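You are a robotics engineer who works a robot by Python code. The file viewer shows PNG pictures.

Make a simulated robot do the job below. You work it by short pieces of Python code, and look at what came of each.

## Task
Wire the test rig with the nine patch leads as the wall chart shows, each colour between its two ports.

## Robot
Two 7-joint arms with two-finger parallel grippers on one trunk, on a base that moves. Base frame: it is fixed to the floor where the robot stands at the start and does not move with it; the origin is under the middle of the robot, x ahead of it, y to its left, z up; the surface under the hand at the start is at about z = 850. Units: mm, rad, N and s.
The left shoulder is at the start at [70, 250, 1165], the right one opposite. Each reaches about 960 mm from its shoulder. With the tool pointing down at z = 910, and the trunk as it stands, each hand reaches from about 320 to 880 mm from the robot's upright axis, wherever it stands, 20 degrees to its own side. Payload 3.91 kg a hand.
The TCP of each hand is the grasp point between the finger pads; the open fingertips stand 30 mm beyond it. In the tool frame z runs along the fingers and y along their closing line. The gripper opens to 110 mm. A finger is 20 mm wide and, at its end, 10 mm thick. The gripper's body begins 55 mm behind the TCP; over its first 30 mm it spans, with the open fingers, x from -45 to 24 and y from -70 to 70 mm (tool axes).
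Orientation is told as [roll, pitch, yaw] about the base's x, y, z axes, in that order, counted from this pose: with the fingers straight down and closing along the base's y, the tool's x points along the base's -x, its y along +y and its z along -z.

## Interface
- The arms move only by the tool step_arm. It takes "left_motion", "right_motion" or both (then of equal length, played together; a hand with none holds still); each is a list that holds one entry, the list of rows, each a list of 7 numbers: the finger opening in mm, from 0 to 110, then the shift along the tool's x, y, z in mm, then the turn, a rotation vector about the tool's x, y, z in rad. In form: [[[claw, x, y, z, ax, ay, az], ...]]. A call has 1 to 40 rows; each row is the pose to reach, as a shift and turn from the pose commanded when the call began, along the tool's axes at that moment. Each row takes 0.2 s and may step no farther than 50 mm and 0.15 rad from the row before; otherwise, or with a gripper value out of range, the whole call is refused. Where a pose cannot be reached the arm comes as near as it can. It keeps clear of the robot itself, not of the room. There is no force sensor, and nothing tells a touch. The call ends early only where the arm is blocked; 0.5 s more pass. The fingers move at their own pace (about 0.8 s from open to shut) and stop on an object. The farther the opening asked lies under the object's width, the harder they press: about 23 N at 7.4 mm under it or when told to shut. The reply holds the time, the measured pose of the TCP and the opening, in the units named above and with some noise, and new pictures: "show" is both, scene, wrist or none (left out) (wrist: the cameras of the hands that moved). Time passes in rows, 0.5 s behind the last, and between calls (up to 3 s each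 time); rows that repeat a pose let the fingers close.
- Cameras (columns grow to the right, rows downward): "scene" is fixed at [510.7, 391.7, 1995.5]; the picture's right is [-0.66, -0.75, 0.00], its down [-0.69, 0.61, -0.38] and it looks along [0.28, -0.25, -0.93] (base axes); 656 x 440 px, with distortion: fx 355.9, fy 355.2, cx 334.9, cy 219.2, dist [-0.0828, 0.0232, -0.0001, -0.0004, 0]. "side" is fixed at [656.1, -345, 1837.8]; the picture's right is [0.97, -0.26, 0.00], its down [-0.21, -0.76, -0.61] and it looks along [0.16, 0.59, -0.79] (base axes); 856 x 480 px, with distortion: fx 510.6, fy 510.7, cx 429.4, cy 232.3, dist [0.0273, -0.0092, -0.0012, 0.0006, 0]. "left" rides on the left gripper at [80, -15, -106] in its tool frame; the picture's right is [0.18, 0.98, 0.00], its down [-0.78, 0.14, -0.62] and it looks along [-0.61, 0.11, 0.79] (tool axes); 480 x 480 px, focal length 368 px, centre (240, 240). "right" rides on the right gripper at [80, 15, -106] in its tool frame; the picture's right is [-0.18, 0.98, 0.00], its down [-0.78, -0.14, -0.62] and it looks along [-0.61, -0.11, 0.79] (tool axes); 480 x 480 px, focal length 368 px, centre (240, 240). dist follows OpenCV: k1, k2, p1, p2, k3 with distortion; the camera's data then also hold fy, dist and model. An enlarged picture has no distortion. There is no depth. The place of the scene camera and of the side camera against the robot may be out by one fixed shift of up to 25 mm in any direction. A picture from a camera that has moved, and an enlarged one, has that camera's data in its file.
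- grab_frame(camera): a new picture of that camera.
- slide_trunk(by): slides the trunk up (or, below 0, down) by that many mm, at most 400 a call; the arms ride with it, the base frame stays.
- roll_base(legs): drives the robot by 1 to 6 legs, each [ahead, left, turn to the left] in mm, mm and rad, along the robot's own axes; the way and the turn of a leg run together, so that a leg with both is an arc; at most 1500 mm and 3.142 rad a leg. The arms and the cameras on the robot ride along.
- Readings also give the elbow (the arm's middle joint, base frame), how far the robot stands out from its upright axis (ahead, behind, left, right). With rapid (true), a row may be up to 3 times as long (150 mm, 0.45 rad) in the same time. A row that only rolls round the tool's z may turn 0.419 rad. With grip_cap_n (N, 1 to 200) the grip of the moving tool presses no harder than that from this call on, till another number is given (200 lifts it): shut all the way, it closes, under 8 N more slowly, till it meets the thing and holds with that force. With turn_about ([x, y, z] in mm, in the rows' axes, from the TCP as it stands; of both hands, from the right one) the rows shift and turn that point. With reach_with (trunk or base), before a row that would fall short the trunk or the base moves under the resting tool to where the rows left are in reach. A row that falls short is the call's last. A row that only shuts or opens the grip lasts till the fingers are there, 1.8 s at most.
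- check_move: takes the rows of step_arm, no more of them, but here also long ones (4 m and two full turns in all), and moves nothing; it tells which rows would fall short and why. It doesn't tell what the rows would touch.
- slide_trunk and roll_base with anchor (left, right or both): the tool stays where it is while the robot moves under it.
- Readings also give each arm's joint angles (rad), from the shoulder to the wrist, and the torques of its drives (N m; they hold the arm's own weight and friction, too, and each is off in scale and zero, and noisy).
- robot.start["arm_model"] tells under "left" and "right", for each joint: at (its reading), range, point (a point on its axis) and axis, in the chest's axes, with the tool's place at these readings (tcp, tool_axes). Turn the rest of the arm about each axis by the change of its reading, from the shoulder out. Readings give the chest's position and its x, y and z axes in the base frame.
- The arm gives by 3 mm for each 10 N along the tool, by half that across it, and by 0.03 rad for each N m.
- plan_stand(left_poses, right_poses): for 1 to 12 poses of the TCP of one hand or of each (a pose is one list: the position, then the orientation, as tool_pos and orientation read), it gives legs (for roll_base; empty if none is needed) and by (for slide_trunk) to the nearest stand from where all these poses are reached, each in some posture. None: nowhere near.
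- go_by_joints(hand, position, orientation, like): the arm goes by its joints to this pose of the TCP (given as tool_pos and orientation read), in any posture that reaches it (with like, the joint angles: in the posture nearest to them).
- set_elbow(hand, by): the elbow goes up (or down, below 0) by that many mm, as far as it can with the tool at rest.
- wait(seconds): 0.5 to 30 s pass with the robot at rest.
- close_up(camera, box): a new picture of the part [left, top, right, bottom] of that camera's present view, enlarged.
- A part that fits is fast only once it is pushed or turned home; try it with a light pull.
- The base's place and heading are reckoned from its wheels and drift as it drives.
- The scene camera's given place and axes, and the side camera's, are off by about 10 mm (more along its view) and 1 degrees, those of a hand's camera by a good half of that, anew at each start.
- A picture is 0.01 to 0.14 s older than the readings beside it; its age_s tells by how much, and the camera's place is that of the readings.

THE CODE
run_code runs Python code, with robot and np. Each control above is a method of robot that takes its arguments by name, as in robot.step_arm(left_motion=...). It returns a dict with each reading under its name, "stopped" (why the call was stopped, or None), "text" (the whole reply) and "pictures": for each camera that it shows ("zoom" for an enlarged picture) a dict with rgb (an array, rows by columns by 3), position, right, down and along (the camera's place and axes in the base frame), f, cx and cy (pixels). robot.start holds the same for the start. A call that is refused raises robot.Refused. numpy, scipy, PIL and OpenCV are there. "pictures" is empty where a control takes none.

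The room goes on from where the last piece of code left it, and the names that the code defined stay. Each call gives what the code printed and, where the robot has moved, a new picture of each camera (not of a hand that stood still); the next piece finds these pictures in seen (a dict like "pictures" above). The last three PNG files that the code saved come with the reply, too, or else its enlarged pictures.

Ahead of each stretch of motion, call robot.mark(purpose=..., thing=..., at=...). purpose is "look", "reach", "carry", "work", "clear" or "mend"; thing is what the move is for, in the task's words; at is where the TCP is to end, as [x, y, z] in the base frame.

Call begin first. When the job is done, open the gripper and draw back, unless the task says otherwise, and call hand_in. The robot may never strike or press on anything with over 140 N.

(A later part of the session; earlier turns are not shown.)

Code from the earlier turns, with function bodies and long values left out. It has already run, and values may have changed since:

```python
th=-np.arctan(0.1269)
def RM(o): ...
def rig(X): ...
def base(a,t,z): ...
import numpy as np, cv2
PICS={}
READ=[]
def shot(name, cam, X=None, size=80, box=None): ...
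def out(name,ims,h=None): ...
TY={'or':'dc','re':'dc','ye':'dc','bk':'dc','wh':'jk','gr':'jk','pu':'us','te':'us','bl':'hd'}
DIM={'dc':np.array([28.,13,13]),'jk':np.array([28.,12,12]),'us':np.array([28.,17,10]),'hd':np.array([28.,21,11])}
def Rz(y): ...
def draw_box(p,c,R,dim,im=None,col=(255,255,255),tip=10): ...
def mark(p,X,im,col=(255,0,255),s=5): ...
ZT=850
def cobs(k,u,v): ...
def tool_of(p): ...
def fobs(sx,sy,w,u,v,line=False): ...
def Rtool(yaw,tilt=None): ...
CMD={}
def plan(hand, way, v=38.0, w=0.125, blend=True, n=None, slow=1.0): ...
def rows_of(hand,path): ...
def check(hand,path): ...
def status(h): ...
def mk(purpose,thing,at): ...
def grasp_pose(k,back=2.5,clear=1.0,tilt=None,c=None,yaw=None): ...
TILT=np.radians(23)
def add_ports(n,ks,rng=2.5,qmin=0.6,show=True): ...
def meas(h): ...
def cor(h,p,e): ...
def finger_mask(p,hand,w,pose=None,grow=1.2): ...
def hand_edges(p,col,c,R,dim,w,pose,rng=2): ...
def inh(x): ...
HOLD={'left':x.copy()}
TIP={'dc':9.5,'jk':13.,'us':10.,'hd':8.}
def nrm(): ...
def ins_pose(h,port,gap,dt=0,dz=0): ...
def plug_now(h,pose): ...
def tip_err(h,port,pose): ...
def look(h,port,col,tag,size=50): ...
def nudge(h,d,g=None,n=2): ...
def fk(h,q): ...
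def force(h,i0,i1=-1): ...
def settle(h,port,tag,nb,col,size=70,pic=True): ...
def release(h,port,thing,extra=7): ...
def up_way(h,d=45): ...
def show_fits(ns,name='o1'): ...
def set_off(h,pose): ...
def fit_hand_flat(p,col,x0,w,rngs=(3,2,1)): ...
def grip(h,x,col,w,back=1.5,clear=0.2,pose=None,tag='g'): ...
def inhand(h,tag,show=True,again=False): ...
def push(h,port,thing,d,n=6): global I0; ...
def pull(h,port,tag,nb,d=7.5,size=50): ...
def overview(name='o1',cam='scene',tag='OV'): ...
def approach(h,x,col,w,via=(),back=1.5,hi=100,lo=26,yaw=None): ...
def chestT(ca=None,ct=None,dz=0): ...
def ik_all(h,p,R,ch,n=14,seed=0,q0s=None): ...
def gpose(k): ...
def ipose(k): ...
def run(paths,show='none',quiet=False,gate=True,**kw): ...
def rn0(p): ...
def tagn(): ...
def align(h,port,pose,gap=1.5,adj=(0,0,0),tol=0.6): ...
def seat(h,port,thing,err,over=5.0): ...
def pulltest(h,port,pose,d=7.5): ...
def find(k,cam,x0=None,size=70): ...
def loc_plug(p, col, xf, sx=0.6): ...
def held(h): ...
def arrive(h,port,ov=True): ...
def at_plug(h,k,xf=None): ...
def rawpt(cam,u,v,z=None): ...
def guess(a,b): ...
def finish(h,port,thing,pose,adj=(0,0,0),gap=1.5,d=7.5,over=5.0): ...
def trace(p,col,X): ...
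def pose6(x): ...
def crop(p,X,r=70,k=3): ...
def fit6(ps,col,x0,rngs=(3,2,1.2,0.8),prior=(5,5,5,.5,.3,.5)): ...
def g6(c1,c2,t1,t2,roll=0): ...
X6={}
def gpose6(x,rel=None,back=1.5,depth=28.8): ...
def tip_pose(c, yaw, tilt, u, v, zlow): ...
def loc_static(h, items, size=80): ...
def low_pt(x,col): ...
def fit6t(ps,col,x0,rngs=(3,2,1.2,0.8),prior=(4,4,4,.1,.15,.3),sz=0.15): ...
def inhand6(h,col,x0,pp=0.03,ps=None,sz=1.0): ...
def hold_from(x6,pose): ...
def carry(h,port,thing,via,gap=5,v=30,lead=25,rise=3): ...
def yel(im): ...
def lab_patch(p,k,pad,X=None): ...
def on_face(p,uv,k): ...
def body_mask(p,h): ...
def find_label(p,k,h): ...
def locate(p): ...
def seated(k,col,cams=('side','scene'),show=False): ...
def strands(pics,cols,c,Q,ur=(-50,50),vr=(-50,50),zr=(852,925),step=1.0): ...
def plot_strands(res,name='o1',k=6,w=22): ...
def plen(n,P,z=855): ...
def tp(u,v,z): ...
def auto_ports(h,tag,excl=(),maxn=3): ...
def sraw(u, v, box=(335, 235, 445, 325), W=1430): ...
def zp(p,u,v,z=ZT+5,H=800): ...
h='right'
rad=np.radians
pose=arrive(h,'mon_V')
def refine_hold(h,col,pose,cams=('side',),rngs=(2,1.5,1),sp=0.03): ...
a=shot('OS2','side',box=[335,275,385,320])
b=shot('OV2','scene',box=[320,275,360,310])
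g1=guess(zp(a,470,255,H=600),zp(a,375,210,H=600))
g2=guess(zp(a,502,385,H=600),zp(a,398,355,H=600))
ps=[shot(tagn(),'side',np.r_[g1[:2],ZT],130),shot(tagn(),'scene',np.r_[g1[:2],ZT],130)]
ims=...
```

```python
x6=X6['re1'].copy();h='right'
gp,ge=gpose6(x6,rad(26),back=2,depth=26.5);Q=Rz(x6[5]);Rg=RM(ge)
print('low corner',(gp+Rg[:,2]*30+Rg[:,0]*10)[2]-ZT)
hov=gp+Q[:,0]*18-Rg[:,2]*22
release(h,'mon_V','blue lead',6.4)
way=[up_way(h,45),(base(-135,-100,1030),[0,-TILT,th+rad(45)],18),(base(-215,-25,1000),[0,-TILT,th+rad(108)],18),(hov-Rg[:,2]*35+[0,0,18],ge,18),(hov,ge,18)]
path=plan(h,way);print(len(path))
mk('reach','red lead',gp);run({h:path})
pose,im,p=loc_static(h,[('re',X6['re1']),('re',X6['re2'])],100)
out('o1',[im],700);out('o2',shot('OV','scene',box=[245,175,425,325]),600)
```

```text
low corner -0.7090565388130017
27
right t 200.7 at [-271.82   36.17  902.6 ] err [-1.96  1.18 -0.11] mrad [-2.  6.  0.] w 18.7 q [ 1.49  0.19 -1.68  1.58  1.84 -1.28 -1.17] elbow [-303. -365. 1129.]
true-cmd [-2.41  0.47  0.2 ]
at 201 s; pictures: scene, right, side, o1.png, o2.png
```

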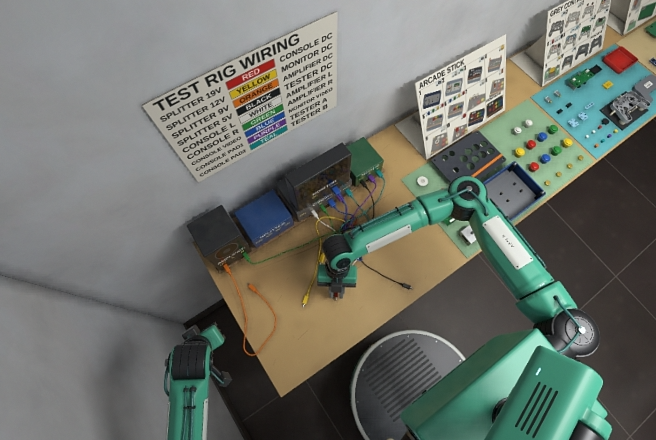

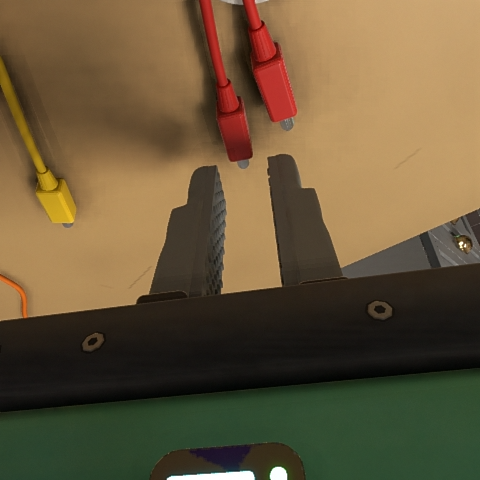

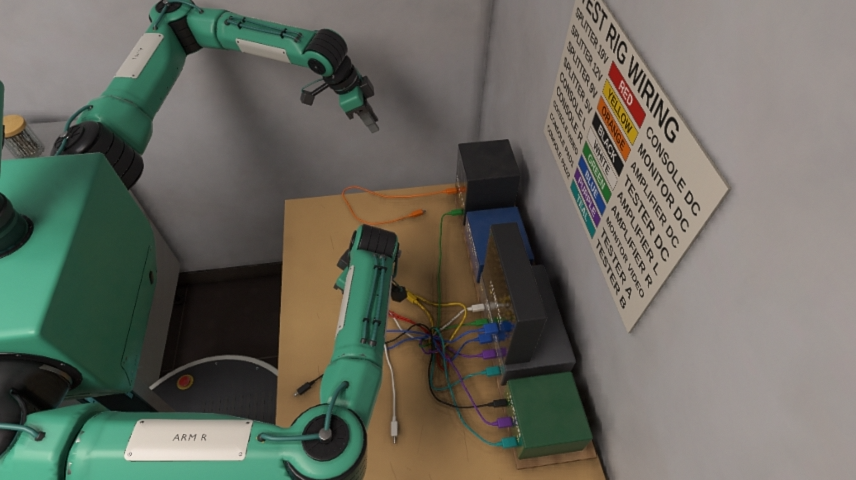

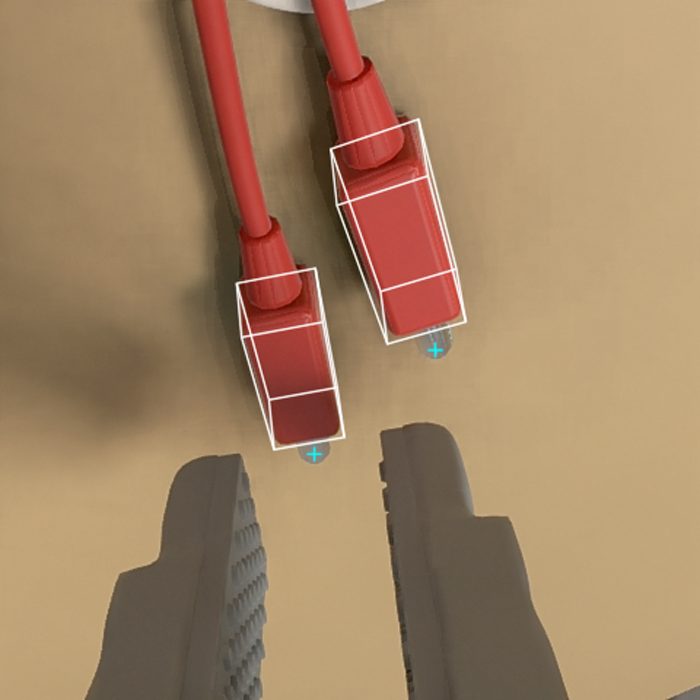

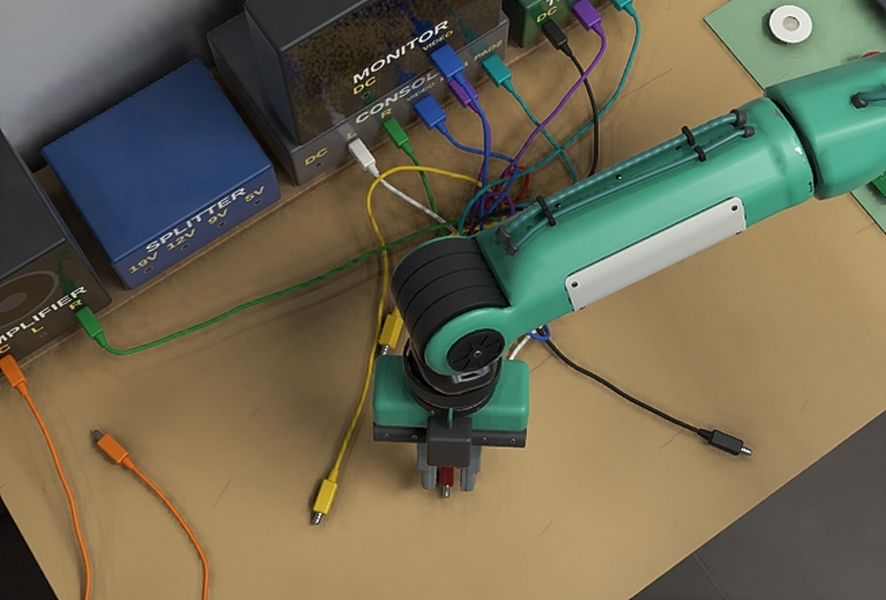

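```python
g0=gp+[0,0,1.6]
pa,ea=cor(h,g0+Q[:,0]*18,ge)
pb=pa-Q[:,1]*14.5
mk('reach','red lead',pb)
path=plan(h,[(pa,ea,18)],v=14)+[(pa+(pb-pa)*f_,RM(ea),18) for f_ in(0.4,0.8,1.0)]
run({h:path})
pose,im,p=loc_static(h,[('re',X6['re2'])],100)
c_=X6['re1'][:3]-Q[:,1]*7
ps=[p,shot(tagn(),'scene',c_,130)]
xn,ims=fit6t(ps,'re',np.r_[c_,X6['re1'][3:5],X6['re1'][5]-0.08],rngs=(4,3,2,1.2,0.8))
out('o1',[im]+ims,560)
c1,R1=pose6(xn);c2,R2=pose6(X6['re2'])
print([( (R1.T@(c2+R2@[u_,v_,0]-c1))[:2]).round(1).tolist() for u_,v_ in((12.5,-5.7),(-12.5,-5.7),(22,-2.7))])
```

```text
right t 202.5 at [-264.68   49.88  884.5 ] err [ 0.53 -1.08  0.87] mrad [3. 3. 1.] w 18.7 q [ 1.46  0.15 -1.69  1.52  1.81 -1.27 -1.2 ] elbow [-299. -350. 1117.]
true-cmd [ 0.9  -0.75  0.77]
re [-263.16   44.14  856.72] roll pitch yaw [  0.4  -0.7 144.6] [41, 12] above bench 5.4
[[-2.8, 25.8], [-27.5, 22.2], [6.1, 30.1]]
at 203 s; pictures: scene, right, side, o1.png
```

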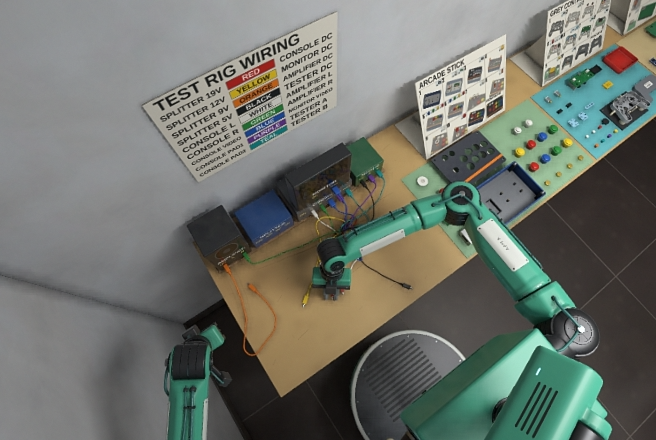

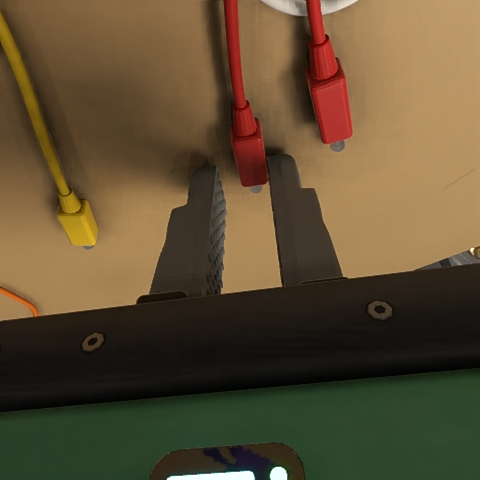

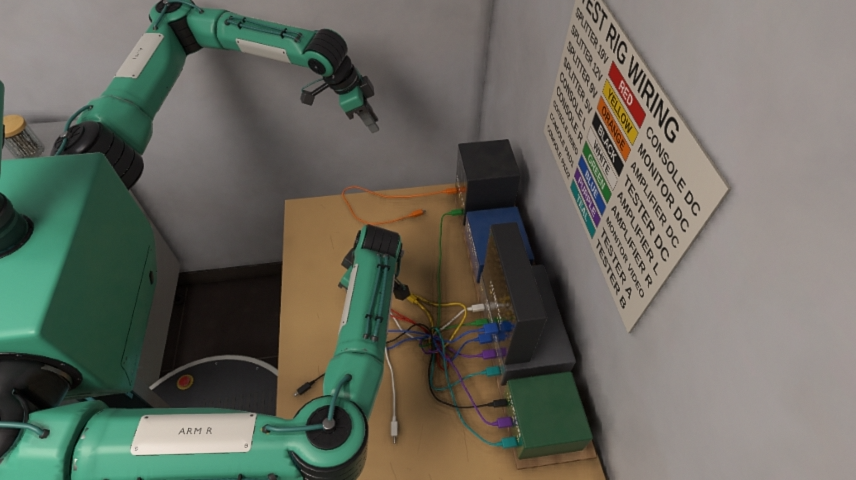

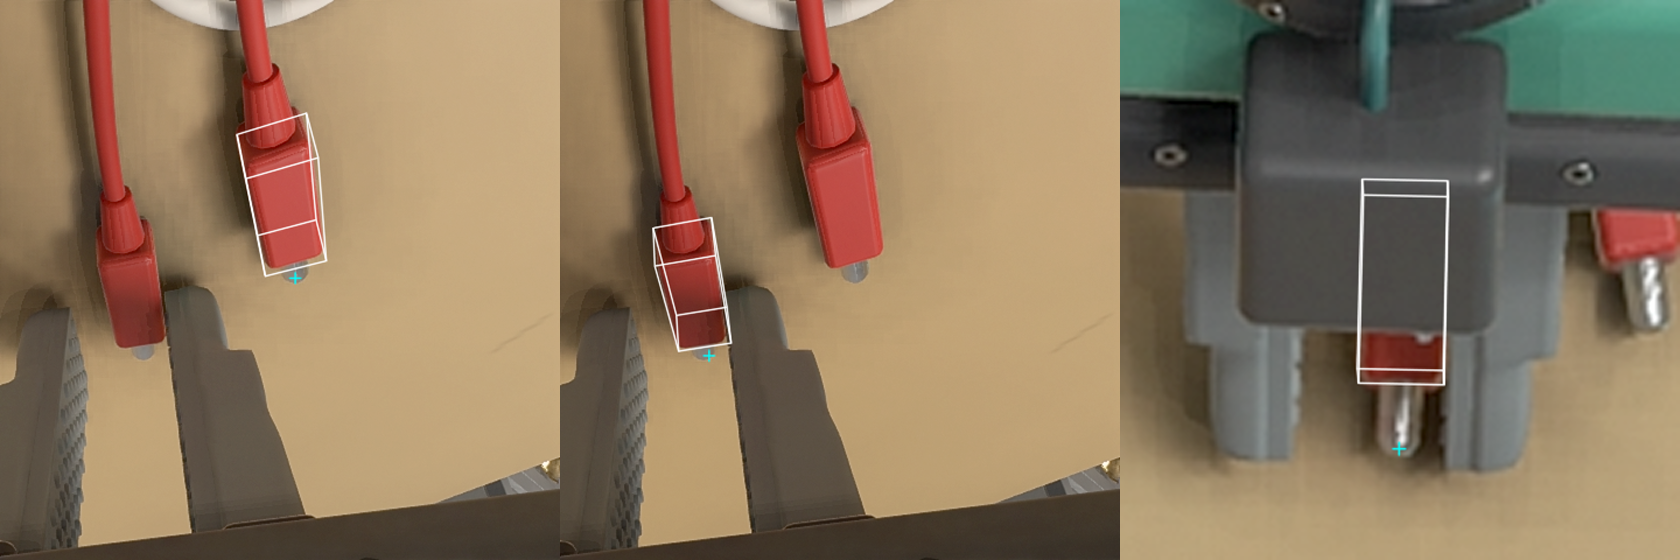

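```python
xn,ims=fit6t(ps,'re',np.r_[xn[:3],0,rad(4.3),xn[5]-0.04],rngs=(2,1.2,0.8),prior=(4,4,4,.05,.02,.05))
X6['re1']=xn
gp,ge=gpose6(xn,rad(26),back=2,depth=26);Q=Rz(xn[5]);Rg=RM(ge)
print('low corner',(gp+Rg[:,2]*30+Rg[:,0]*10)[2]-ZT)
pb,eb=cor(h,gp-Q[:,0]*1.5+[0,0,0.5],ge);pc=CMD[h][0];d_=Q.T@(pb-pc);print(d_)
mk('reach','red lead',gp)
path=[(pc+Q@[d_[0]*f_,d_[1],d_[2]*f_],RM(eb),18) for f_ in(0.1,0.5,0.85,1.0)]+[(pb,RM(eb),0)]
run({h:path})
pose=auto_ports(h,tagn());print('true-cmd',rig(pose[0])-rig(CMD[h][0]))
hf=hold_from(xn,pose);print(hf[:2],np.degrees(hf[2]))
im=inhand6(h,'re',hf)
HOLD_=HOLD[h].copy();xh,ims2=refine_hold(h,'re',pose,cams=('scene',))
out('o1',ims+[im]+ims2,400)
```

```text
re [-263.27   44.31  857.47] roll pitch yaw [ -1.5   4.2 143.6] [37, 12] above bench 6.1
low corner -1.3233709470066515
[-17.5    4.12  -2.29]
right t 204.4 at [-251.23   37.57  880.2 ] err [ 2.34  0.32 -1.14] mrad [-1. -1.  4.] w 10.2 q [ 1.45  0.18 -1.68  1.5   1.82 -1.29 -1.24] elbow [-304. -361. 1113.]
ports []
true-cmd [2.48 0.42 0.13]
[-3.97 27.37] 2.742426744429657
hold [-2.63 27.35] -3.5 6
hold [-3.35 28.88] -5.9 1.58 5 [43]
at 204 s; pictures: scene, right, side, o1.png
```

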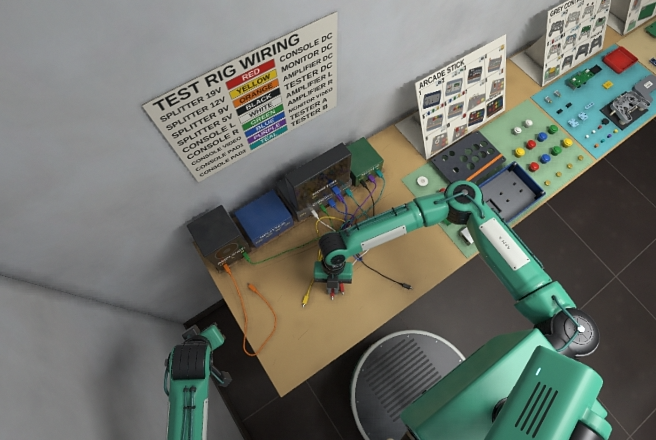

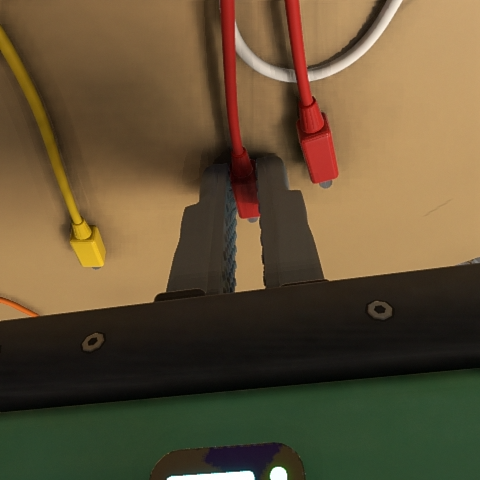

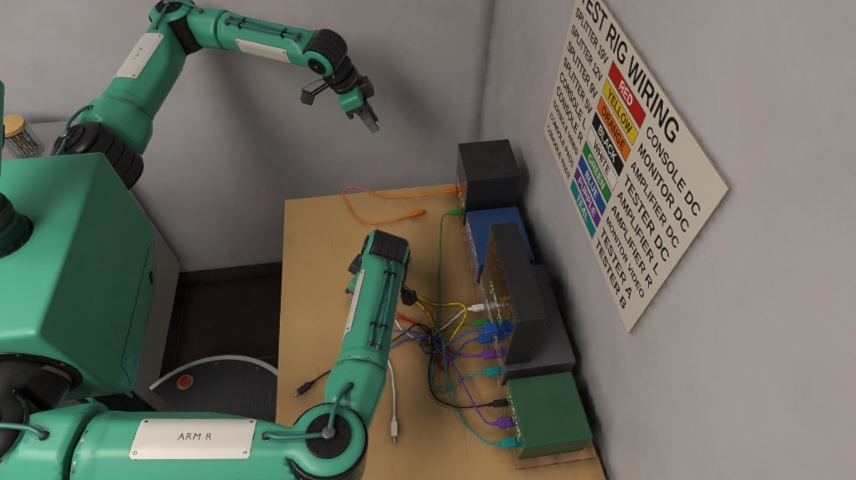

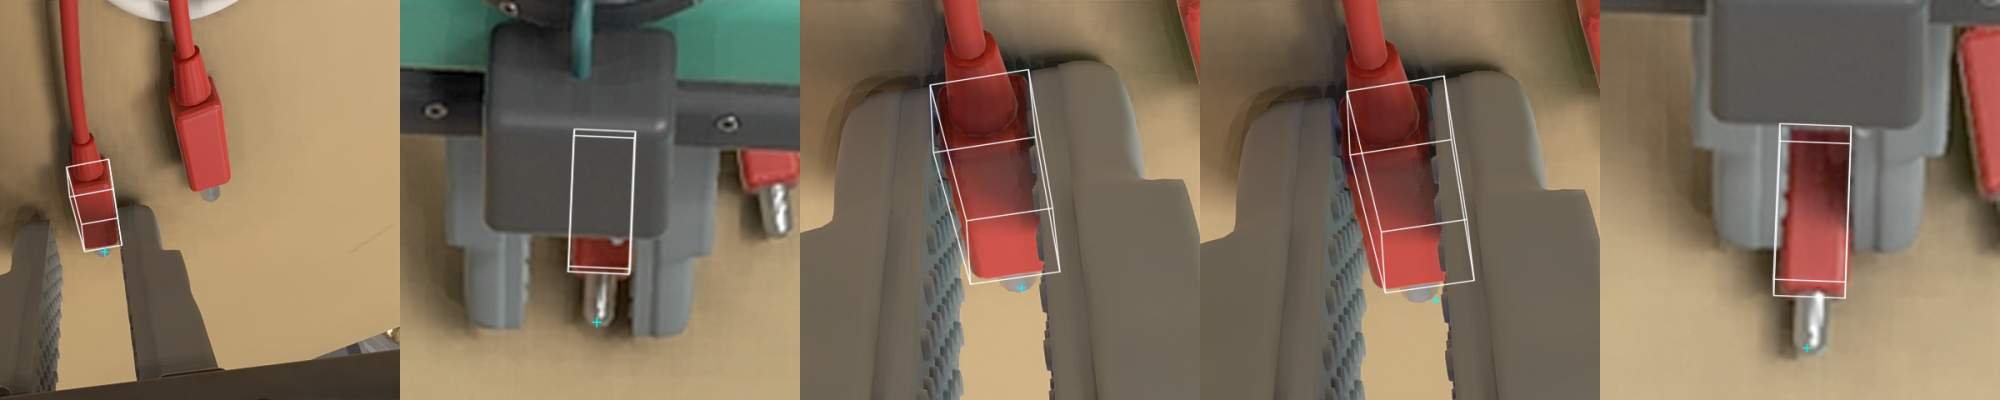

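```python
def show_hold(h,col,xs,size=52,name='o1',H=560):
    a=shot(tagn(),h,tool_of(PICS['m_'+h])[0]+tool_of(PICS['m_'+h])[1]@[xs[0][0]+2,0,xs[0][1]],size);pt,Rt=tool_of(a);ims=[]
    for x in xs:
        cl,Rl=inh(x);C=pt+Rt@cl;R=Rt@Rl;im=np.clip(255*(a['rgb']/255.)**0.55,0,255).astype(np.uint8);draw_box(a,C,R,DIM[TY[col]],im,tip=TIP[TY[col]])
        for u_ in(-12.5,-23.5): mark(a,C+R[:,0]*u_,im)
        ims.append(im)
    out(name,ims,H)
show_hold(h,'re',[np.array([-3.3,27.4,rad(2.7),0]),np.array([-2.6,27.4,rad(-3),0]),np.array([-3.3,28.6,rad(0),0])])
print([READ[i]['w']['right'] for i in(-1,-2,-3)])
```

```text
[10.2, 18.7, 18.7]
at 204 s; pictures: o1.png
```

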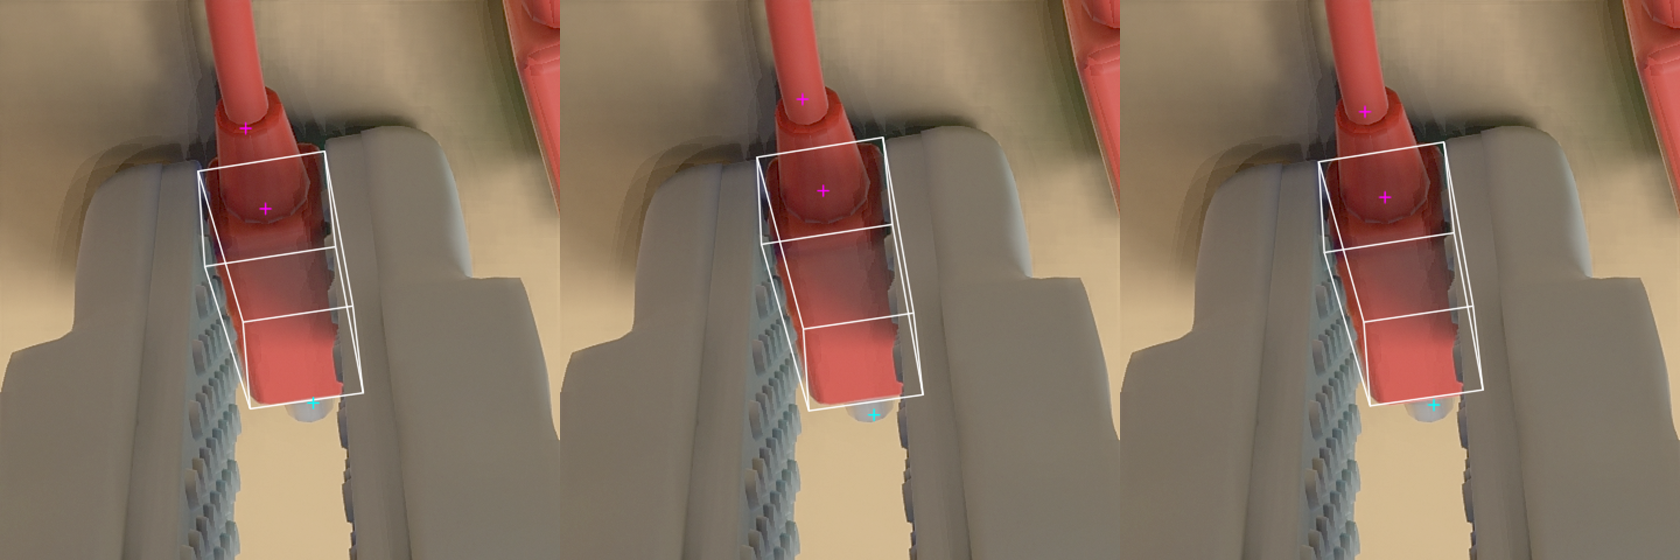

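```python
HOLD[h]=np.array([-3.0,28.0,rad(-1.0),0])
c_=base(-50,-15,880);ps=[shot(tagn(),'side',c_,150),shot(tagn(),'scene',c_,150)]
res=strands(ps,['ye','wh','gr'],c_,Rz(th));plot_strands(res,w=11);out('o2',ps,500)
```

```text
at 204 s; pictures: o1.png, o2.png
```

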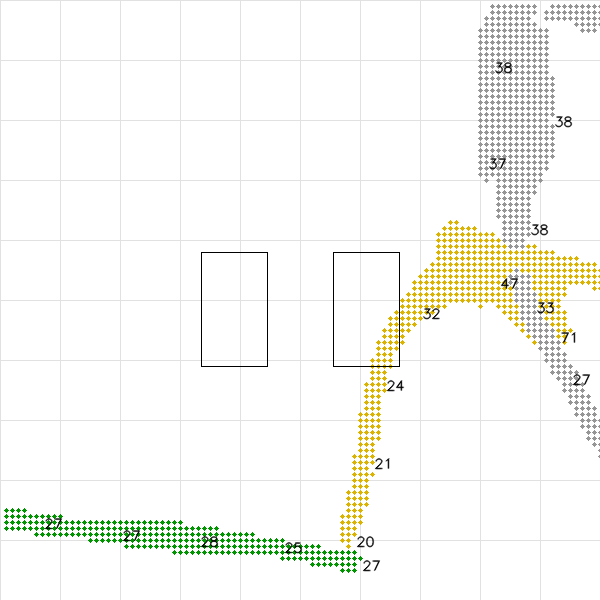

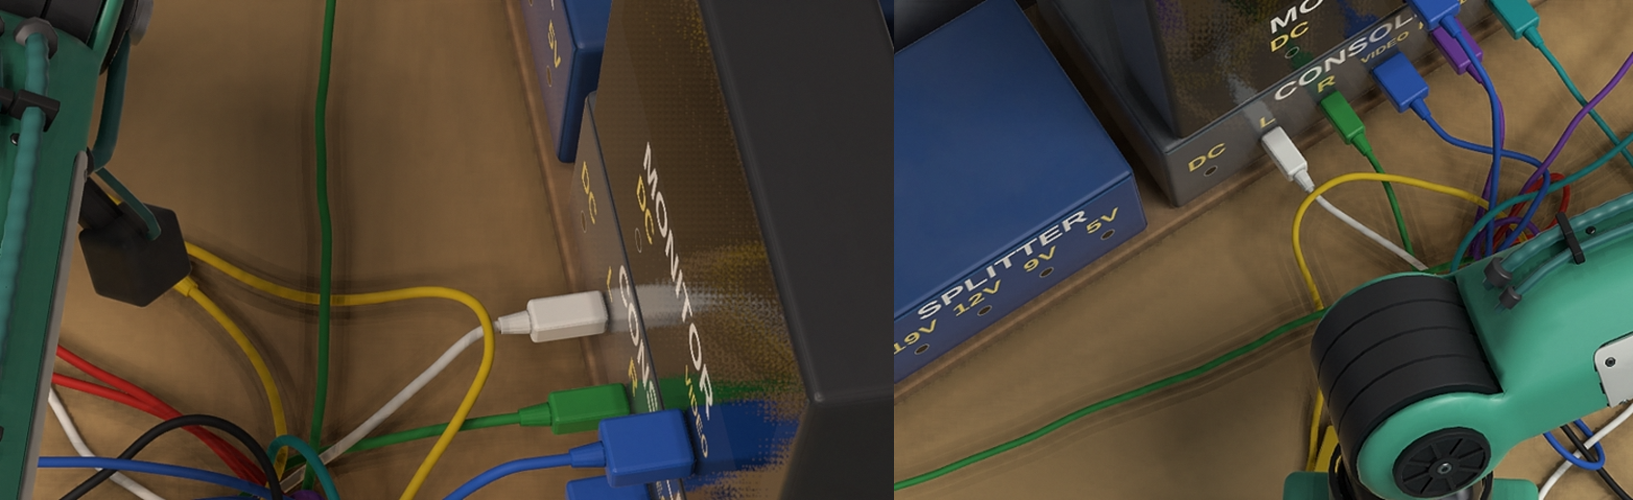

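```python
path,ip=carry(h,'con_DC','red lead',[(base(-240,25,930),th+rad(135)),(base(-190,-10,975),th+rad(85)),(base(-120,-22,975),th+rad(25))],gap=4,lead=12,rise=10)
print(len(path));mk('carry','red lead',ip);run({h:path})
pose=arrive(h,'con_DC')
```

```text
25
right t 209.9 at [-41.85 -14.18 910.6 ] err [ 0.5   1.08 -2.61] mrad [2. 1. 1.] w 10.2 q [ 1.64  0.09 -1.9   1.23  1.38 -1.14  1.22] elbow [-298. -326. 1184.]
ports [('sp5', 0.89, [0.2, -0.1]), ('sp9', 0.89, [0.1, -0.1])]
tip err [-2.69  0.47 -2.12] [0.05 0.01 0.19]
true-cmd [ 0.81  0.83 -1.81]
at 210 s; pictures: scene, right, side, o1.png, o2.png
```

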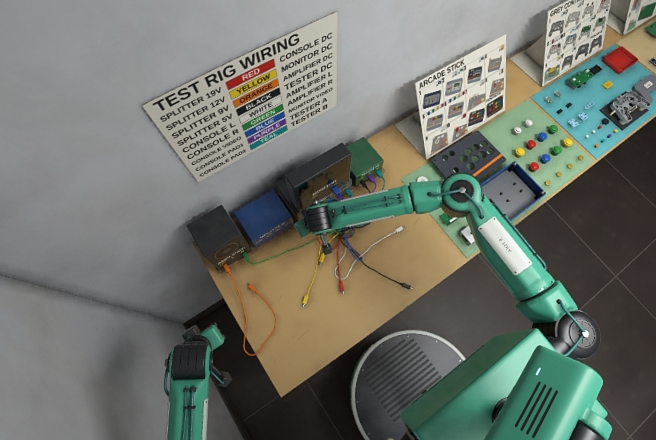

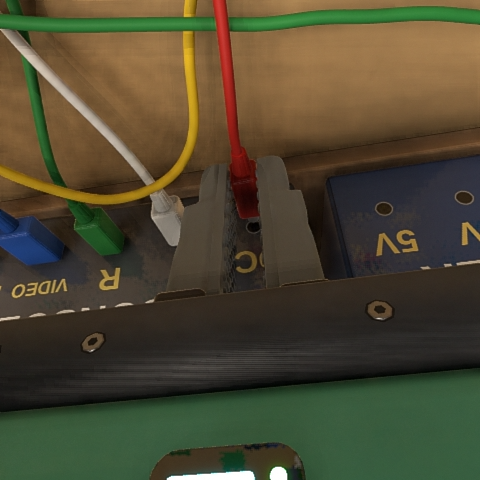

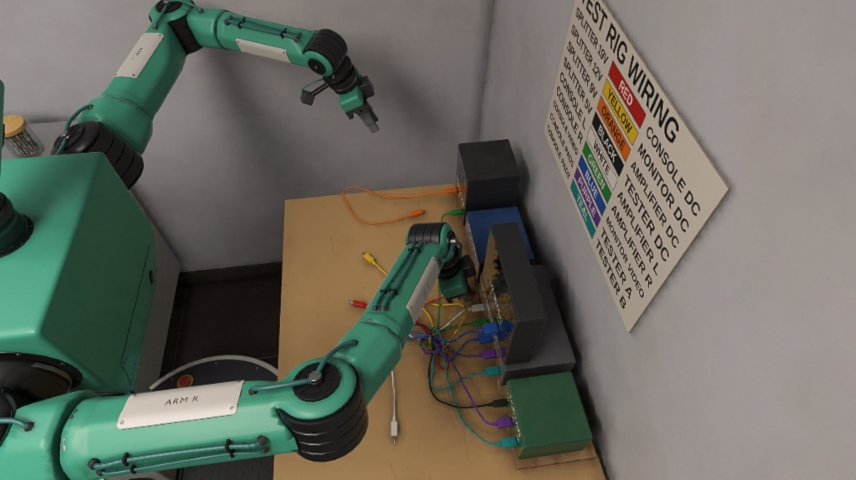

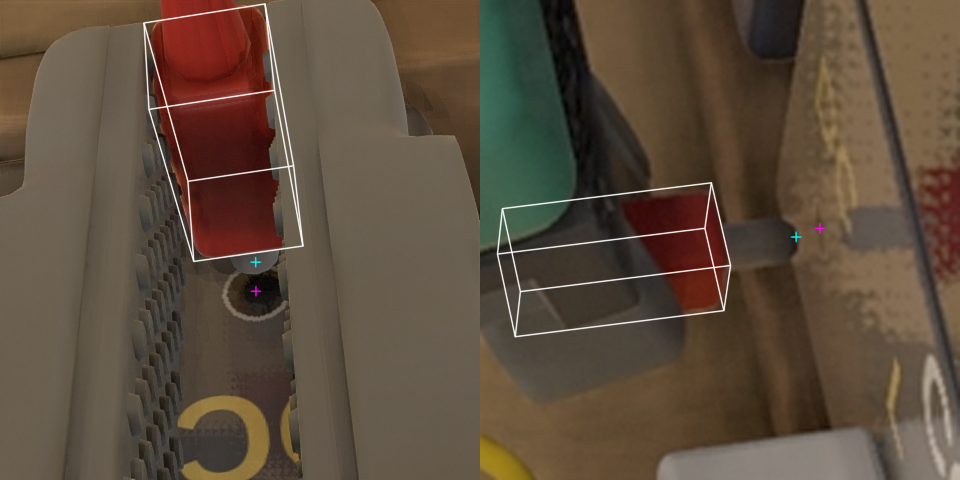

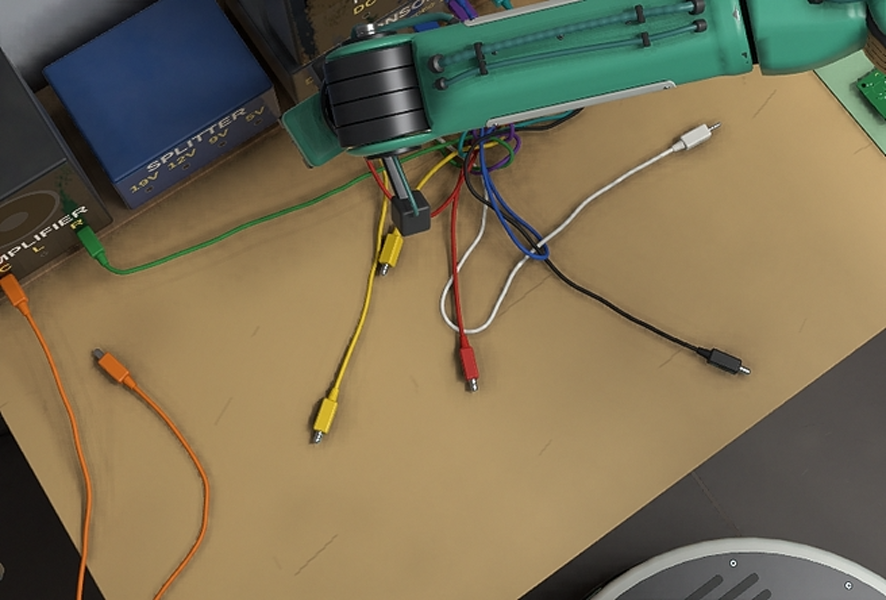

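```python
print(finish(h,'con_DC','red lead',pose,d=8))
```

```text
ports [('sp5', 0.88, [-0.1, 0.9]), ('sp9', 0.88, [-0.3, 0.8])]
at mouth [-1.96 -0.52  1.46]
tip err [-1.96 -0.52  1.46] [0.11 0.04 0.21]
NOT ALIGNED
False
at 211 s; pictures: scene, right, side, o1.png
```

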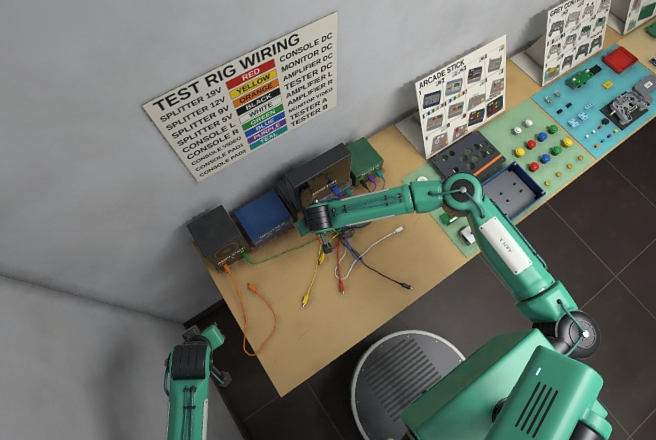

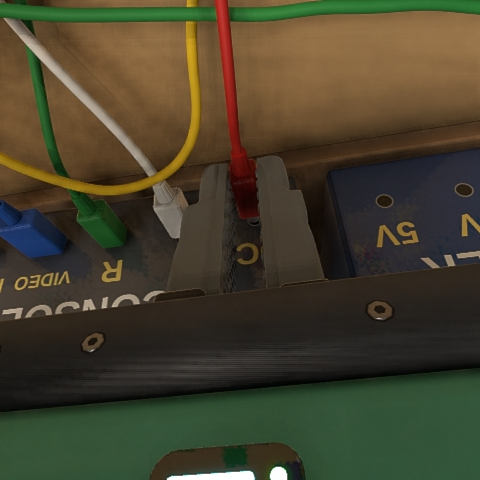

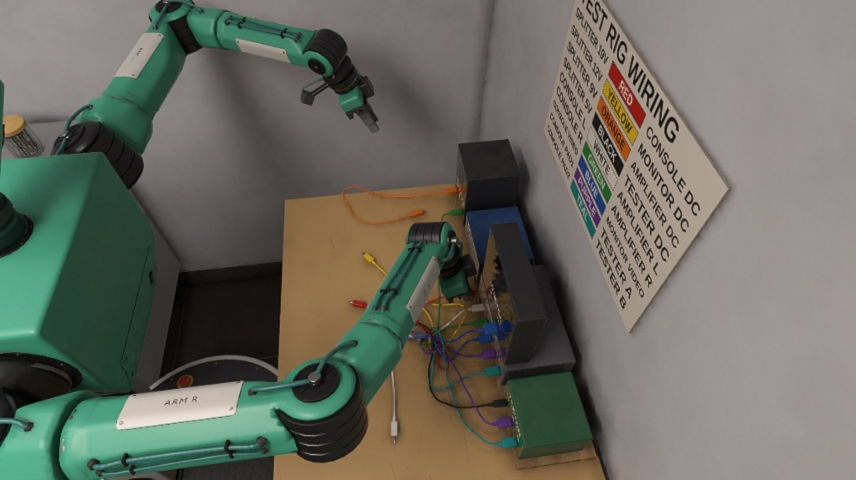

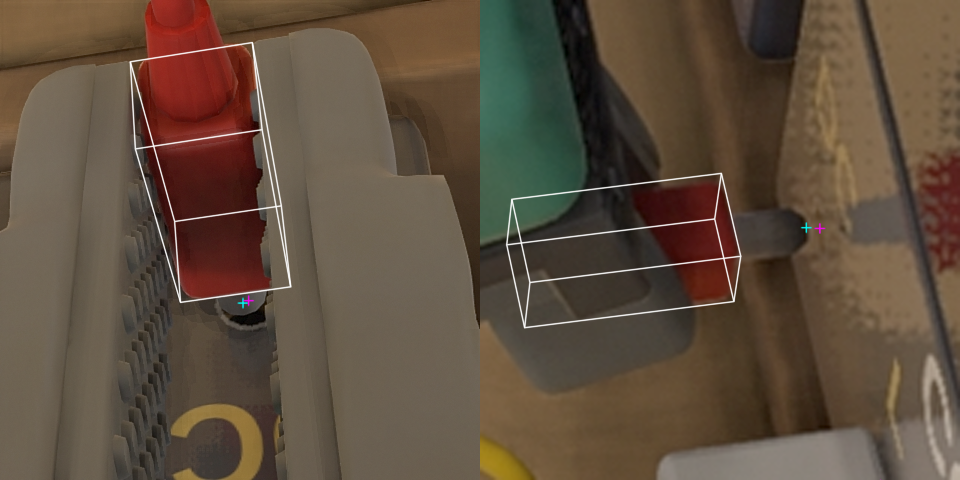

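```python
pose=seat(h,'con_DC','red lead',np.array([-1.96,-0.45,1.2]))
if tip_err(h,'con_DC',pose)[0][0]>TIP['dc']-1.2: print(pulltest(h,'con_DC',pose,8))
out('o2',shot('OV','scene',box=[265,215,385,315]),600)
```

```text
right t 212.1 at [-29.54 -15.04 913.7 ] err [-4.84  0.17 -0.43] mrad [ 3. 14.  4.] w 10.2 q [ 1.63  0.08 -1.88  1.16  1.4  -1.15  1.16] elbow [-296. -319. 1184.]
force [10.03  1.8   1.75]
ports [('sp5', 0.89, [0.2, -0.0])]
labels [('sp5', 0.99, [-0.2, -0.2]), ('con_L', 0.83, [0.8, -0.2]), ('con_R', 0.93, [0.4, 0.0]), ('con_V', 0.83, [0.6, 0.2])]
tip err [9.2  0.01 0.25] [0.04 0.74 0.25]
true-cmd [-4.63  0.34  0.09]
ports [('sp5', 0.88, [0.0, 0.4])]
labels [('sp5', 0.99, [-0.2, 0.0]), ('con_L', 0.82, [0.6, -0.3]), ('con_R', 0.93, [0.3, -0.2]), ('con_V', 0.83, [0.3, -0.2])]
pull force [-2.96 -0.67  1.28] depth 9.2 -> 9.2 true-cmd [ 3.01  0.33 -0.32]
True
at 213 s; pictures: scene, right, side, o1.png, o2.png
```

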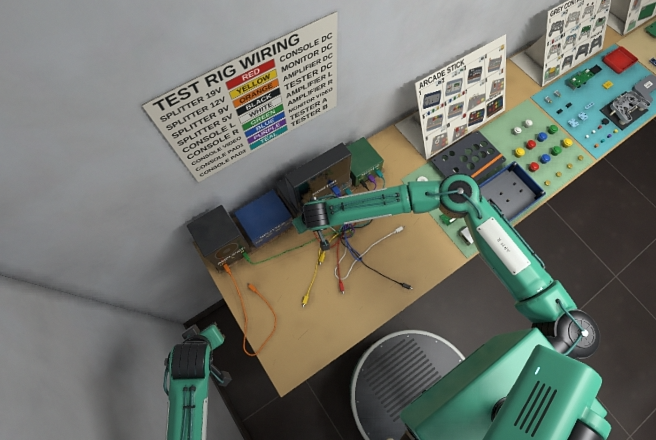

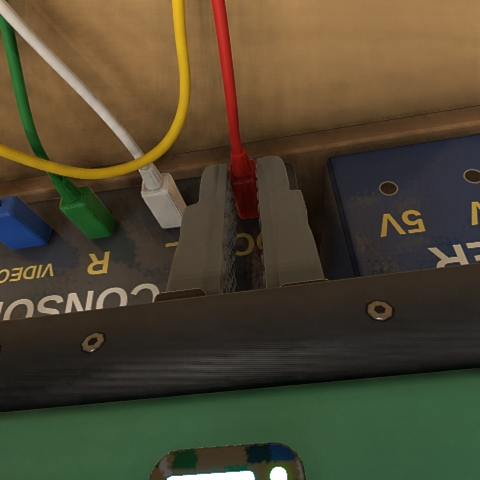

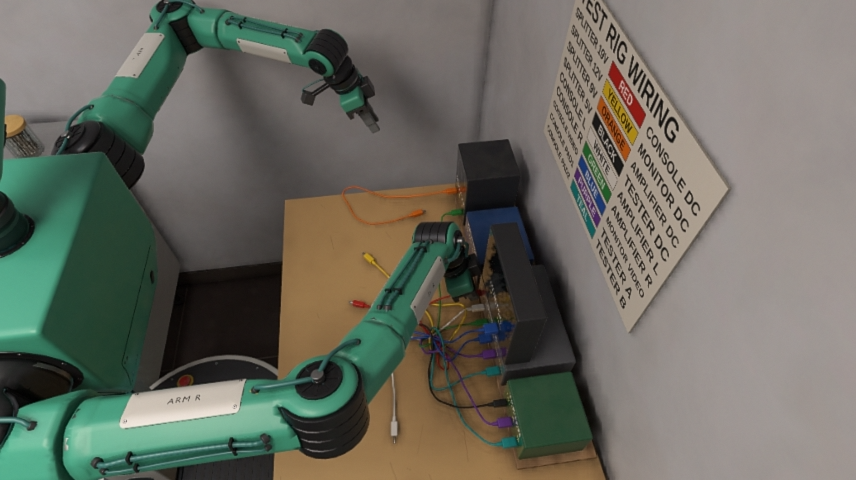

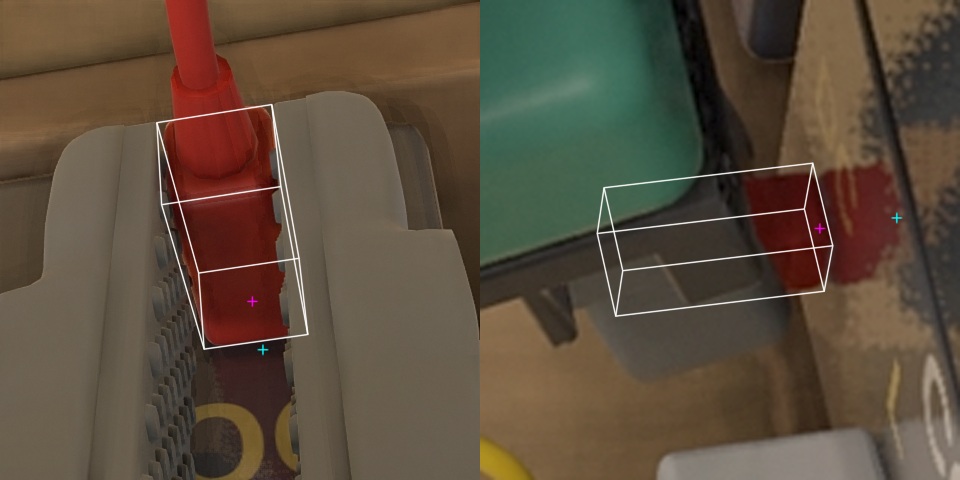

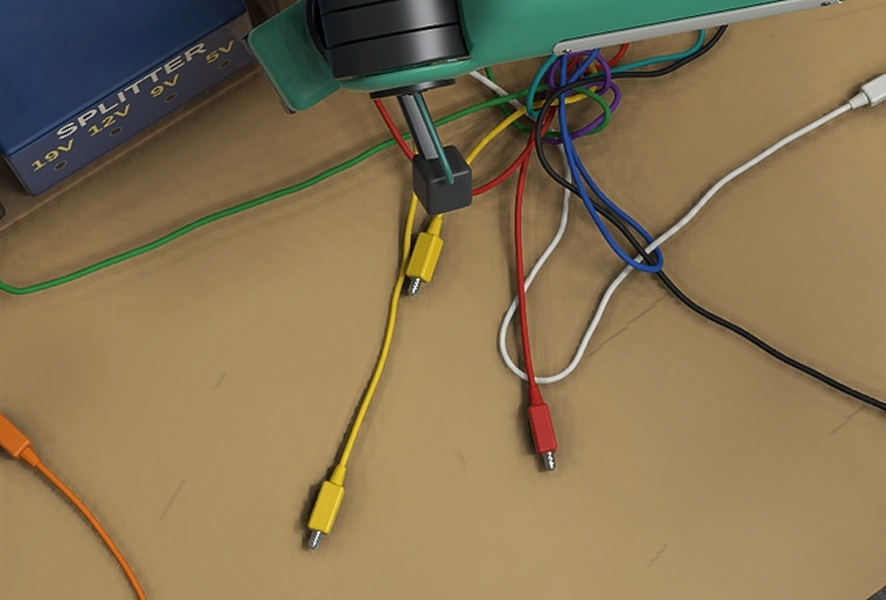

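```python
b=PICS['OV'];g_=guess(zp(b,424,255,H=600),zp(b,414,288,H=600));c_=np.r_[g_[:2],ZT+6]
ps=[shot(tagn(),'scene',c_,130)]
x6,ims=fit6t(ps,'ye',np.r_[c_,0,rad(6),g_[2]],rngs=(4,3,2,1.2,0.8),prior=(4,4,4,.05,.05,.3));X6['ye2']=x6
out('o1',ims+ps,600)
```

```text
ye [-151.27    9.21  857.76] roll pitch yaw [ -0.    6.2 127.3] [26] above bench 6.4
at 213 s; pictures: o1.png
```

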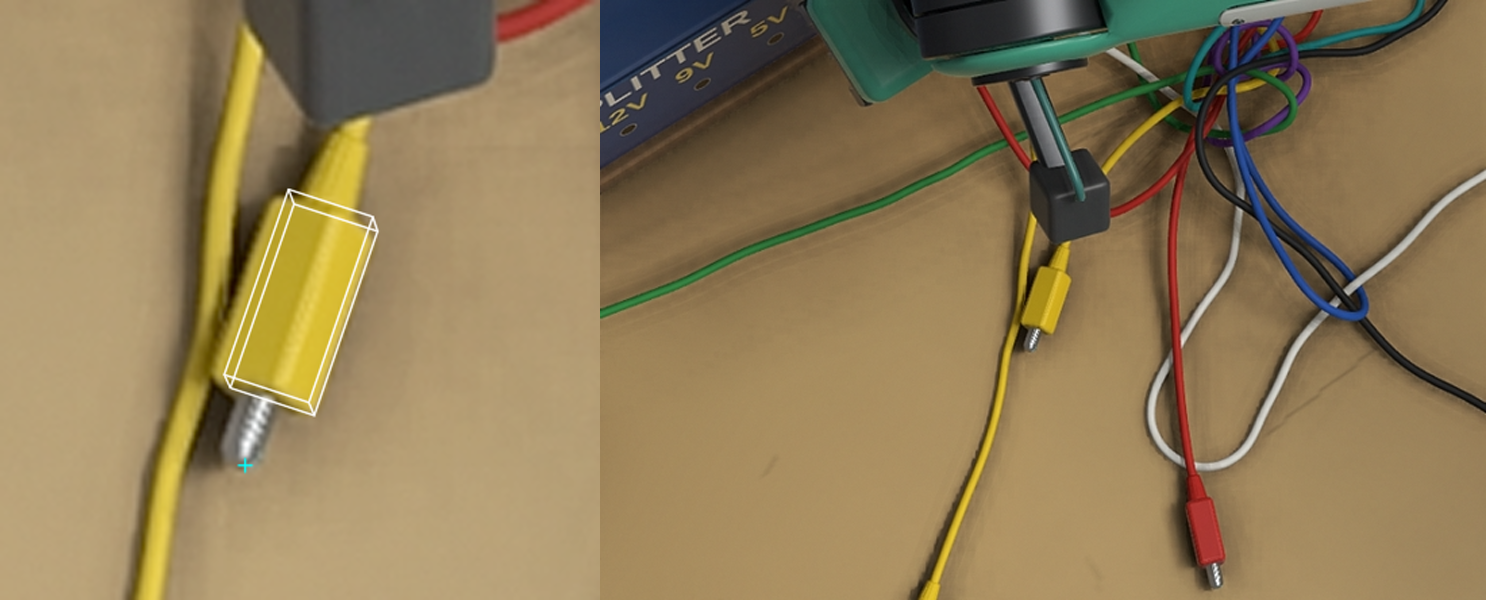

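```python
ims=[];cands=[]
for r_ in(-0.55,0.55):
    x_,im=fit6t(ps,'ye',np.r_[x6[:2],ZT+8,r_,rad(6),x6[5]],rngs=(3,2,1.2,0.8),prior=(4,4,4,.2,.05,.3));ims+=im;cands.append(x_)
out('o1',ims,500)
x6=cands[1];xg=x6.copy();xg[3]=0
gp,ge=gpose6(xg,rad(27),back=2,depth=26);Q=Rz(x6[5]);Rg=RM(ge)
hov=gp+Q[:,0]*37+Q[:,1]*12-Rg[:,2]*22
release(h,'con_DC','red lead',7)
way=[up_way(h,50),(base(-110,-5,990),[0,-TILT,th+rad(45)],20),(base(-150,12,975),[0,-TILT,th+rad(100)],20),(hov-Rg[:,2]*25+[0,0,12],ge,20),(hov,ge,20)]
path=plan(h,way);print(len(path))
mk('reach','yellow lead',gp);run({h:path})
```

```text
ye [-150.54    9.83  859.7 ] roll pitch yaw [-38.9   6.2 129.5] [35] above bench 8.3
ye [-150.62    9.99  859.58] roll pitch yaw [ 32.1   6.4 128.6] [36] above bench 8.2
24
right t 218.8 at [-170.72   16.34  905.2 ] err [ 0.56 -0.3   0.7 ] mrad [-2.  3.  1.] w 19.0 q [ 1.48  0.19 -1.64  1.33  1.83 -1.31 -1.15] elbow [-306. -366. 1126.]
at 219 s; pictures: scene, right, side, o1.png
```

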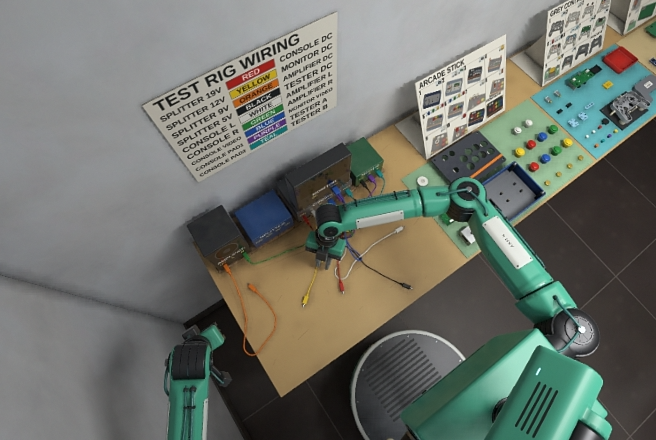

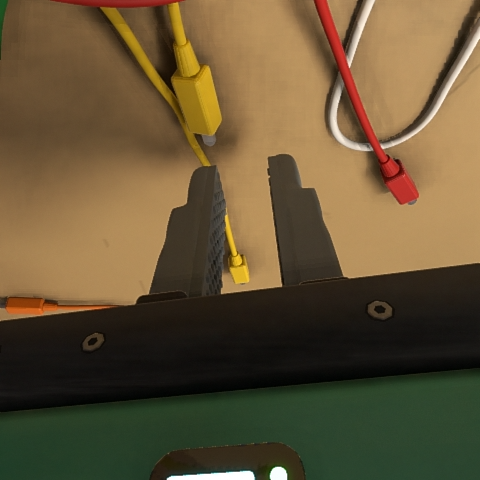

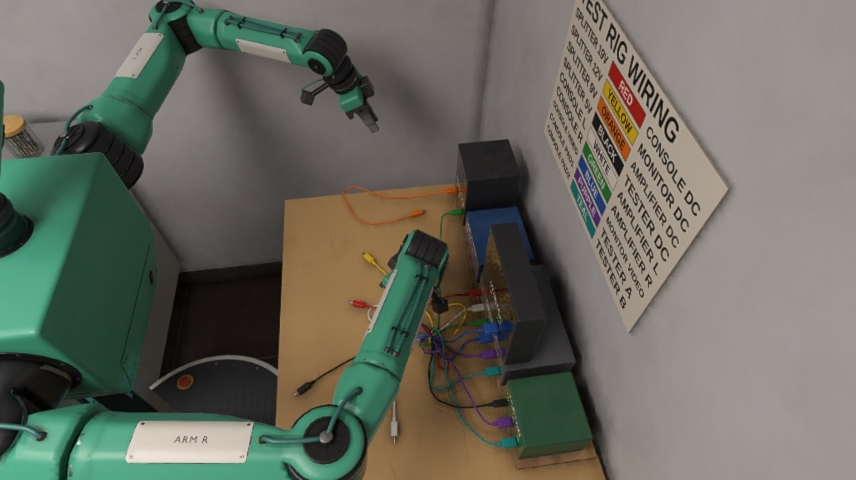

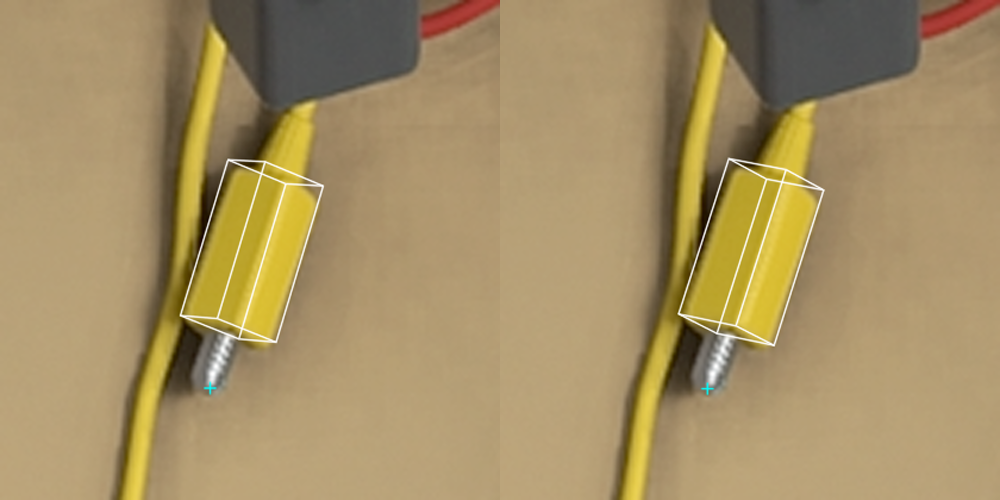

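```python
pose=auto_ports(h,tagn());set_off(h,pose);print('true-cmd',rig(pose[0])-rig(CMD[h][0]))
ph=shot(tagn(),h,x6[:3]+Q[:,0]*5,120)
ims=[];cands=[]
for r_ in(0.55,0.85):
    x_,im=fit6([ph,ps[0]],'ye',np.r_[x6[:3],r_,rad(8),x6[5]],rngs=(3,2,1.2,0.8));ims+=im;cands.append(x_)
out('o2',ims,480)
res=strands([ph,ps[0]],['ye','re'],cands[0][:3],Rz(cands[0][5]),zr=(852,900));plot_strands(res,w=20)
```

```text
ports []
true-cmd [1.22 0.37 0.99]
ye [-149.48    9.49  858.15] roll pitch yaw [ 56.8  -5.5 136. ] [23, 26] 0.71 above bench 6.8
ye [-148.57   10.63  858.46] roll pitch yaw [ 23.6  -2.1 128.6] [42, 12] 0.31 above bench 7.1
at 219 s; pictures: o2.png, o1.png
```

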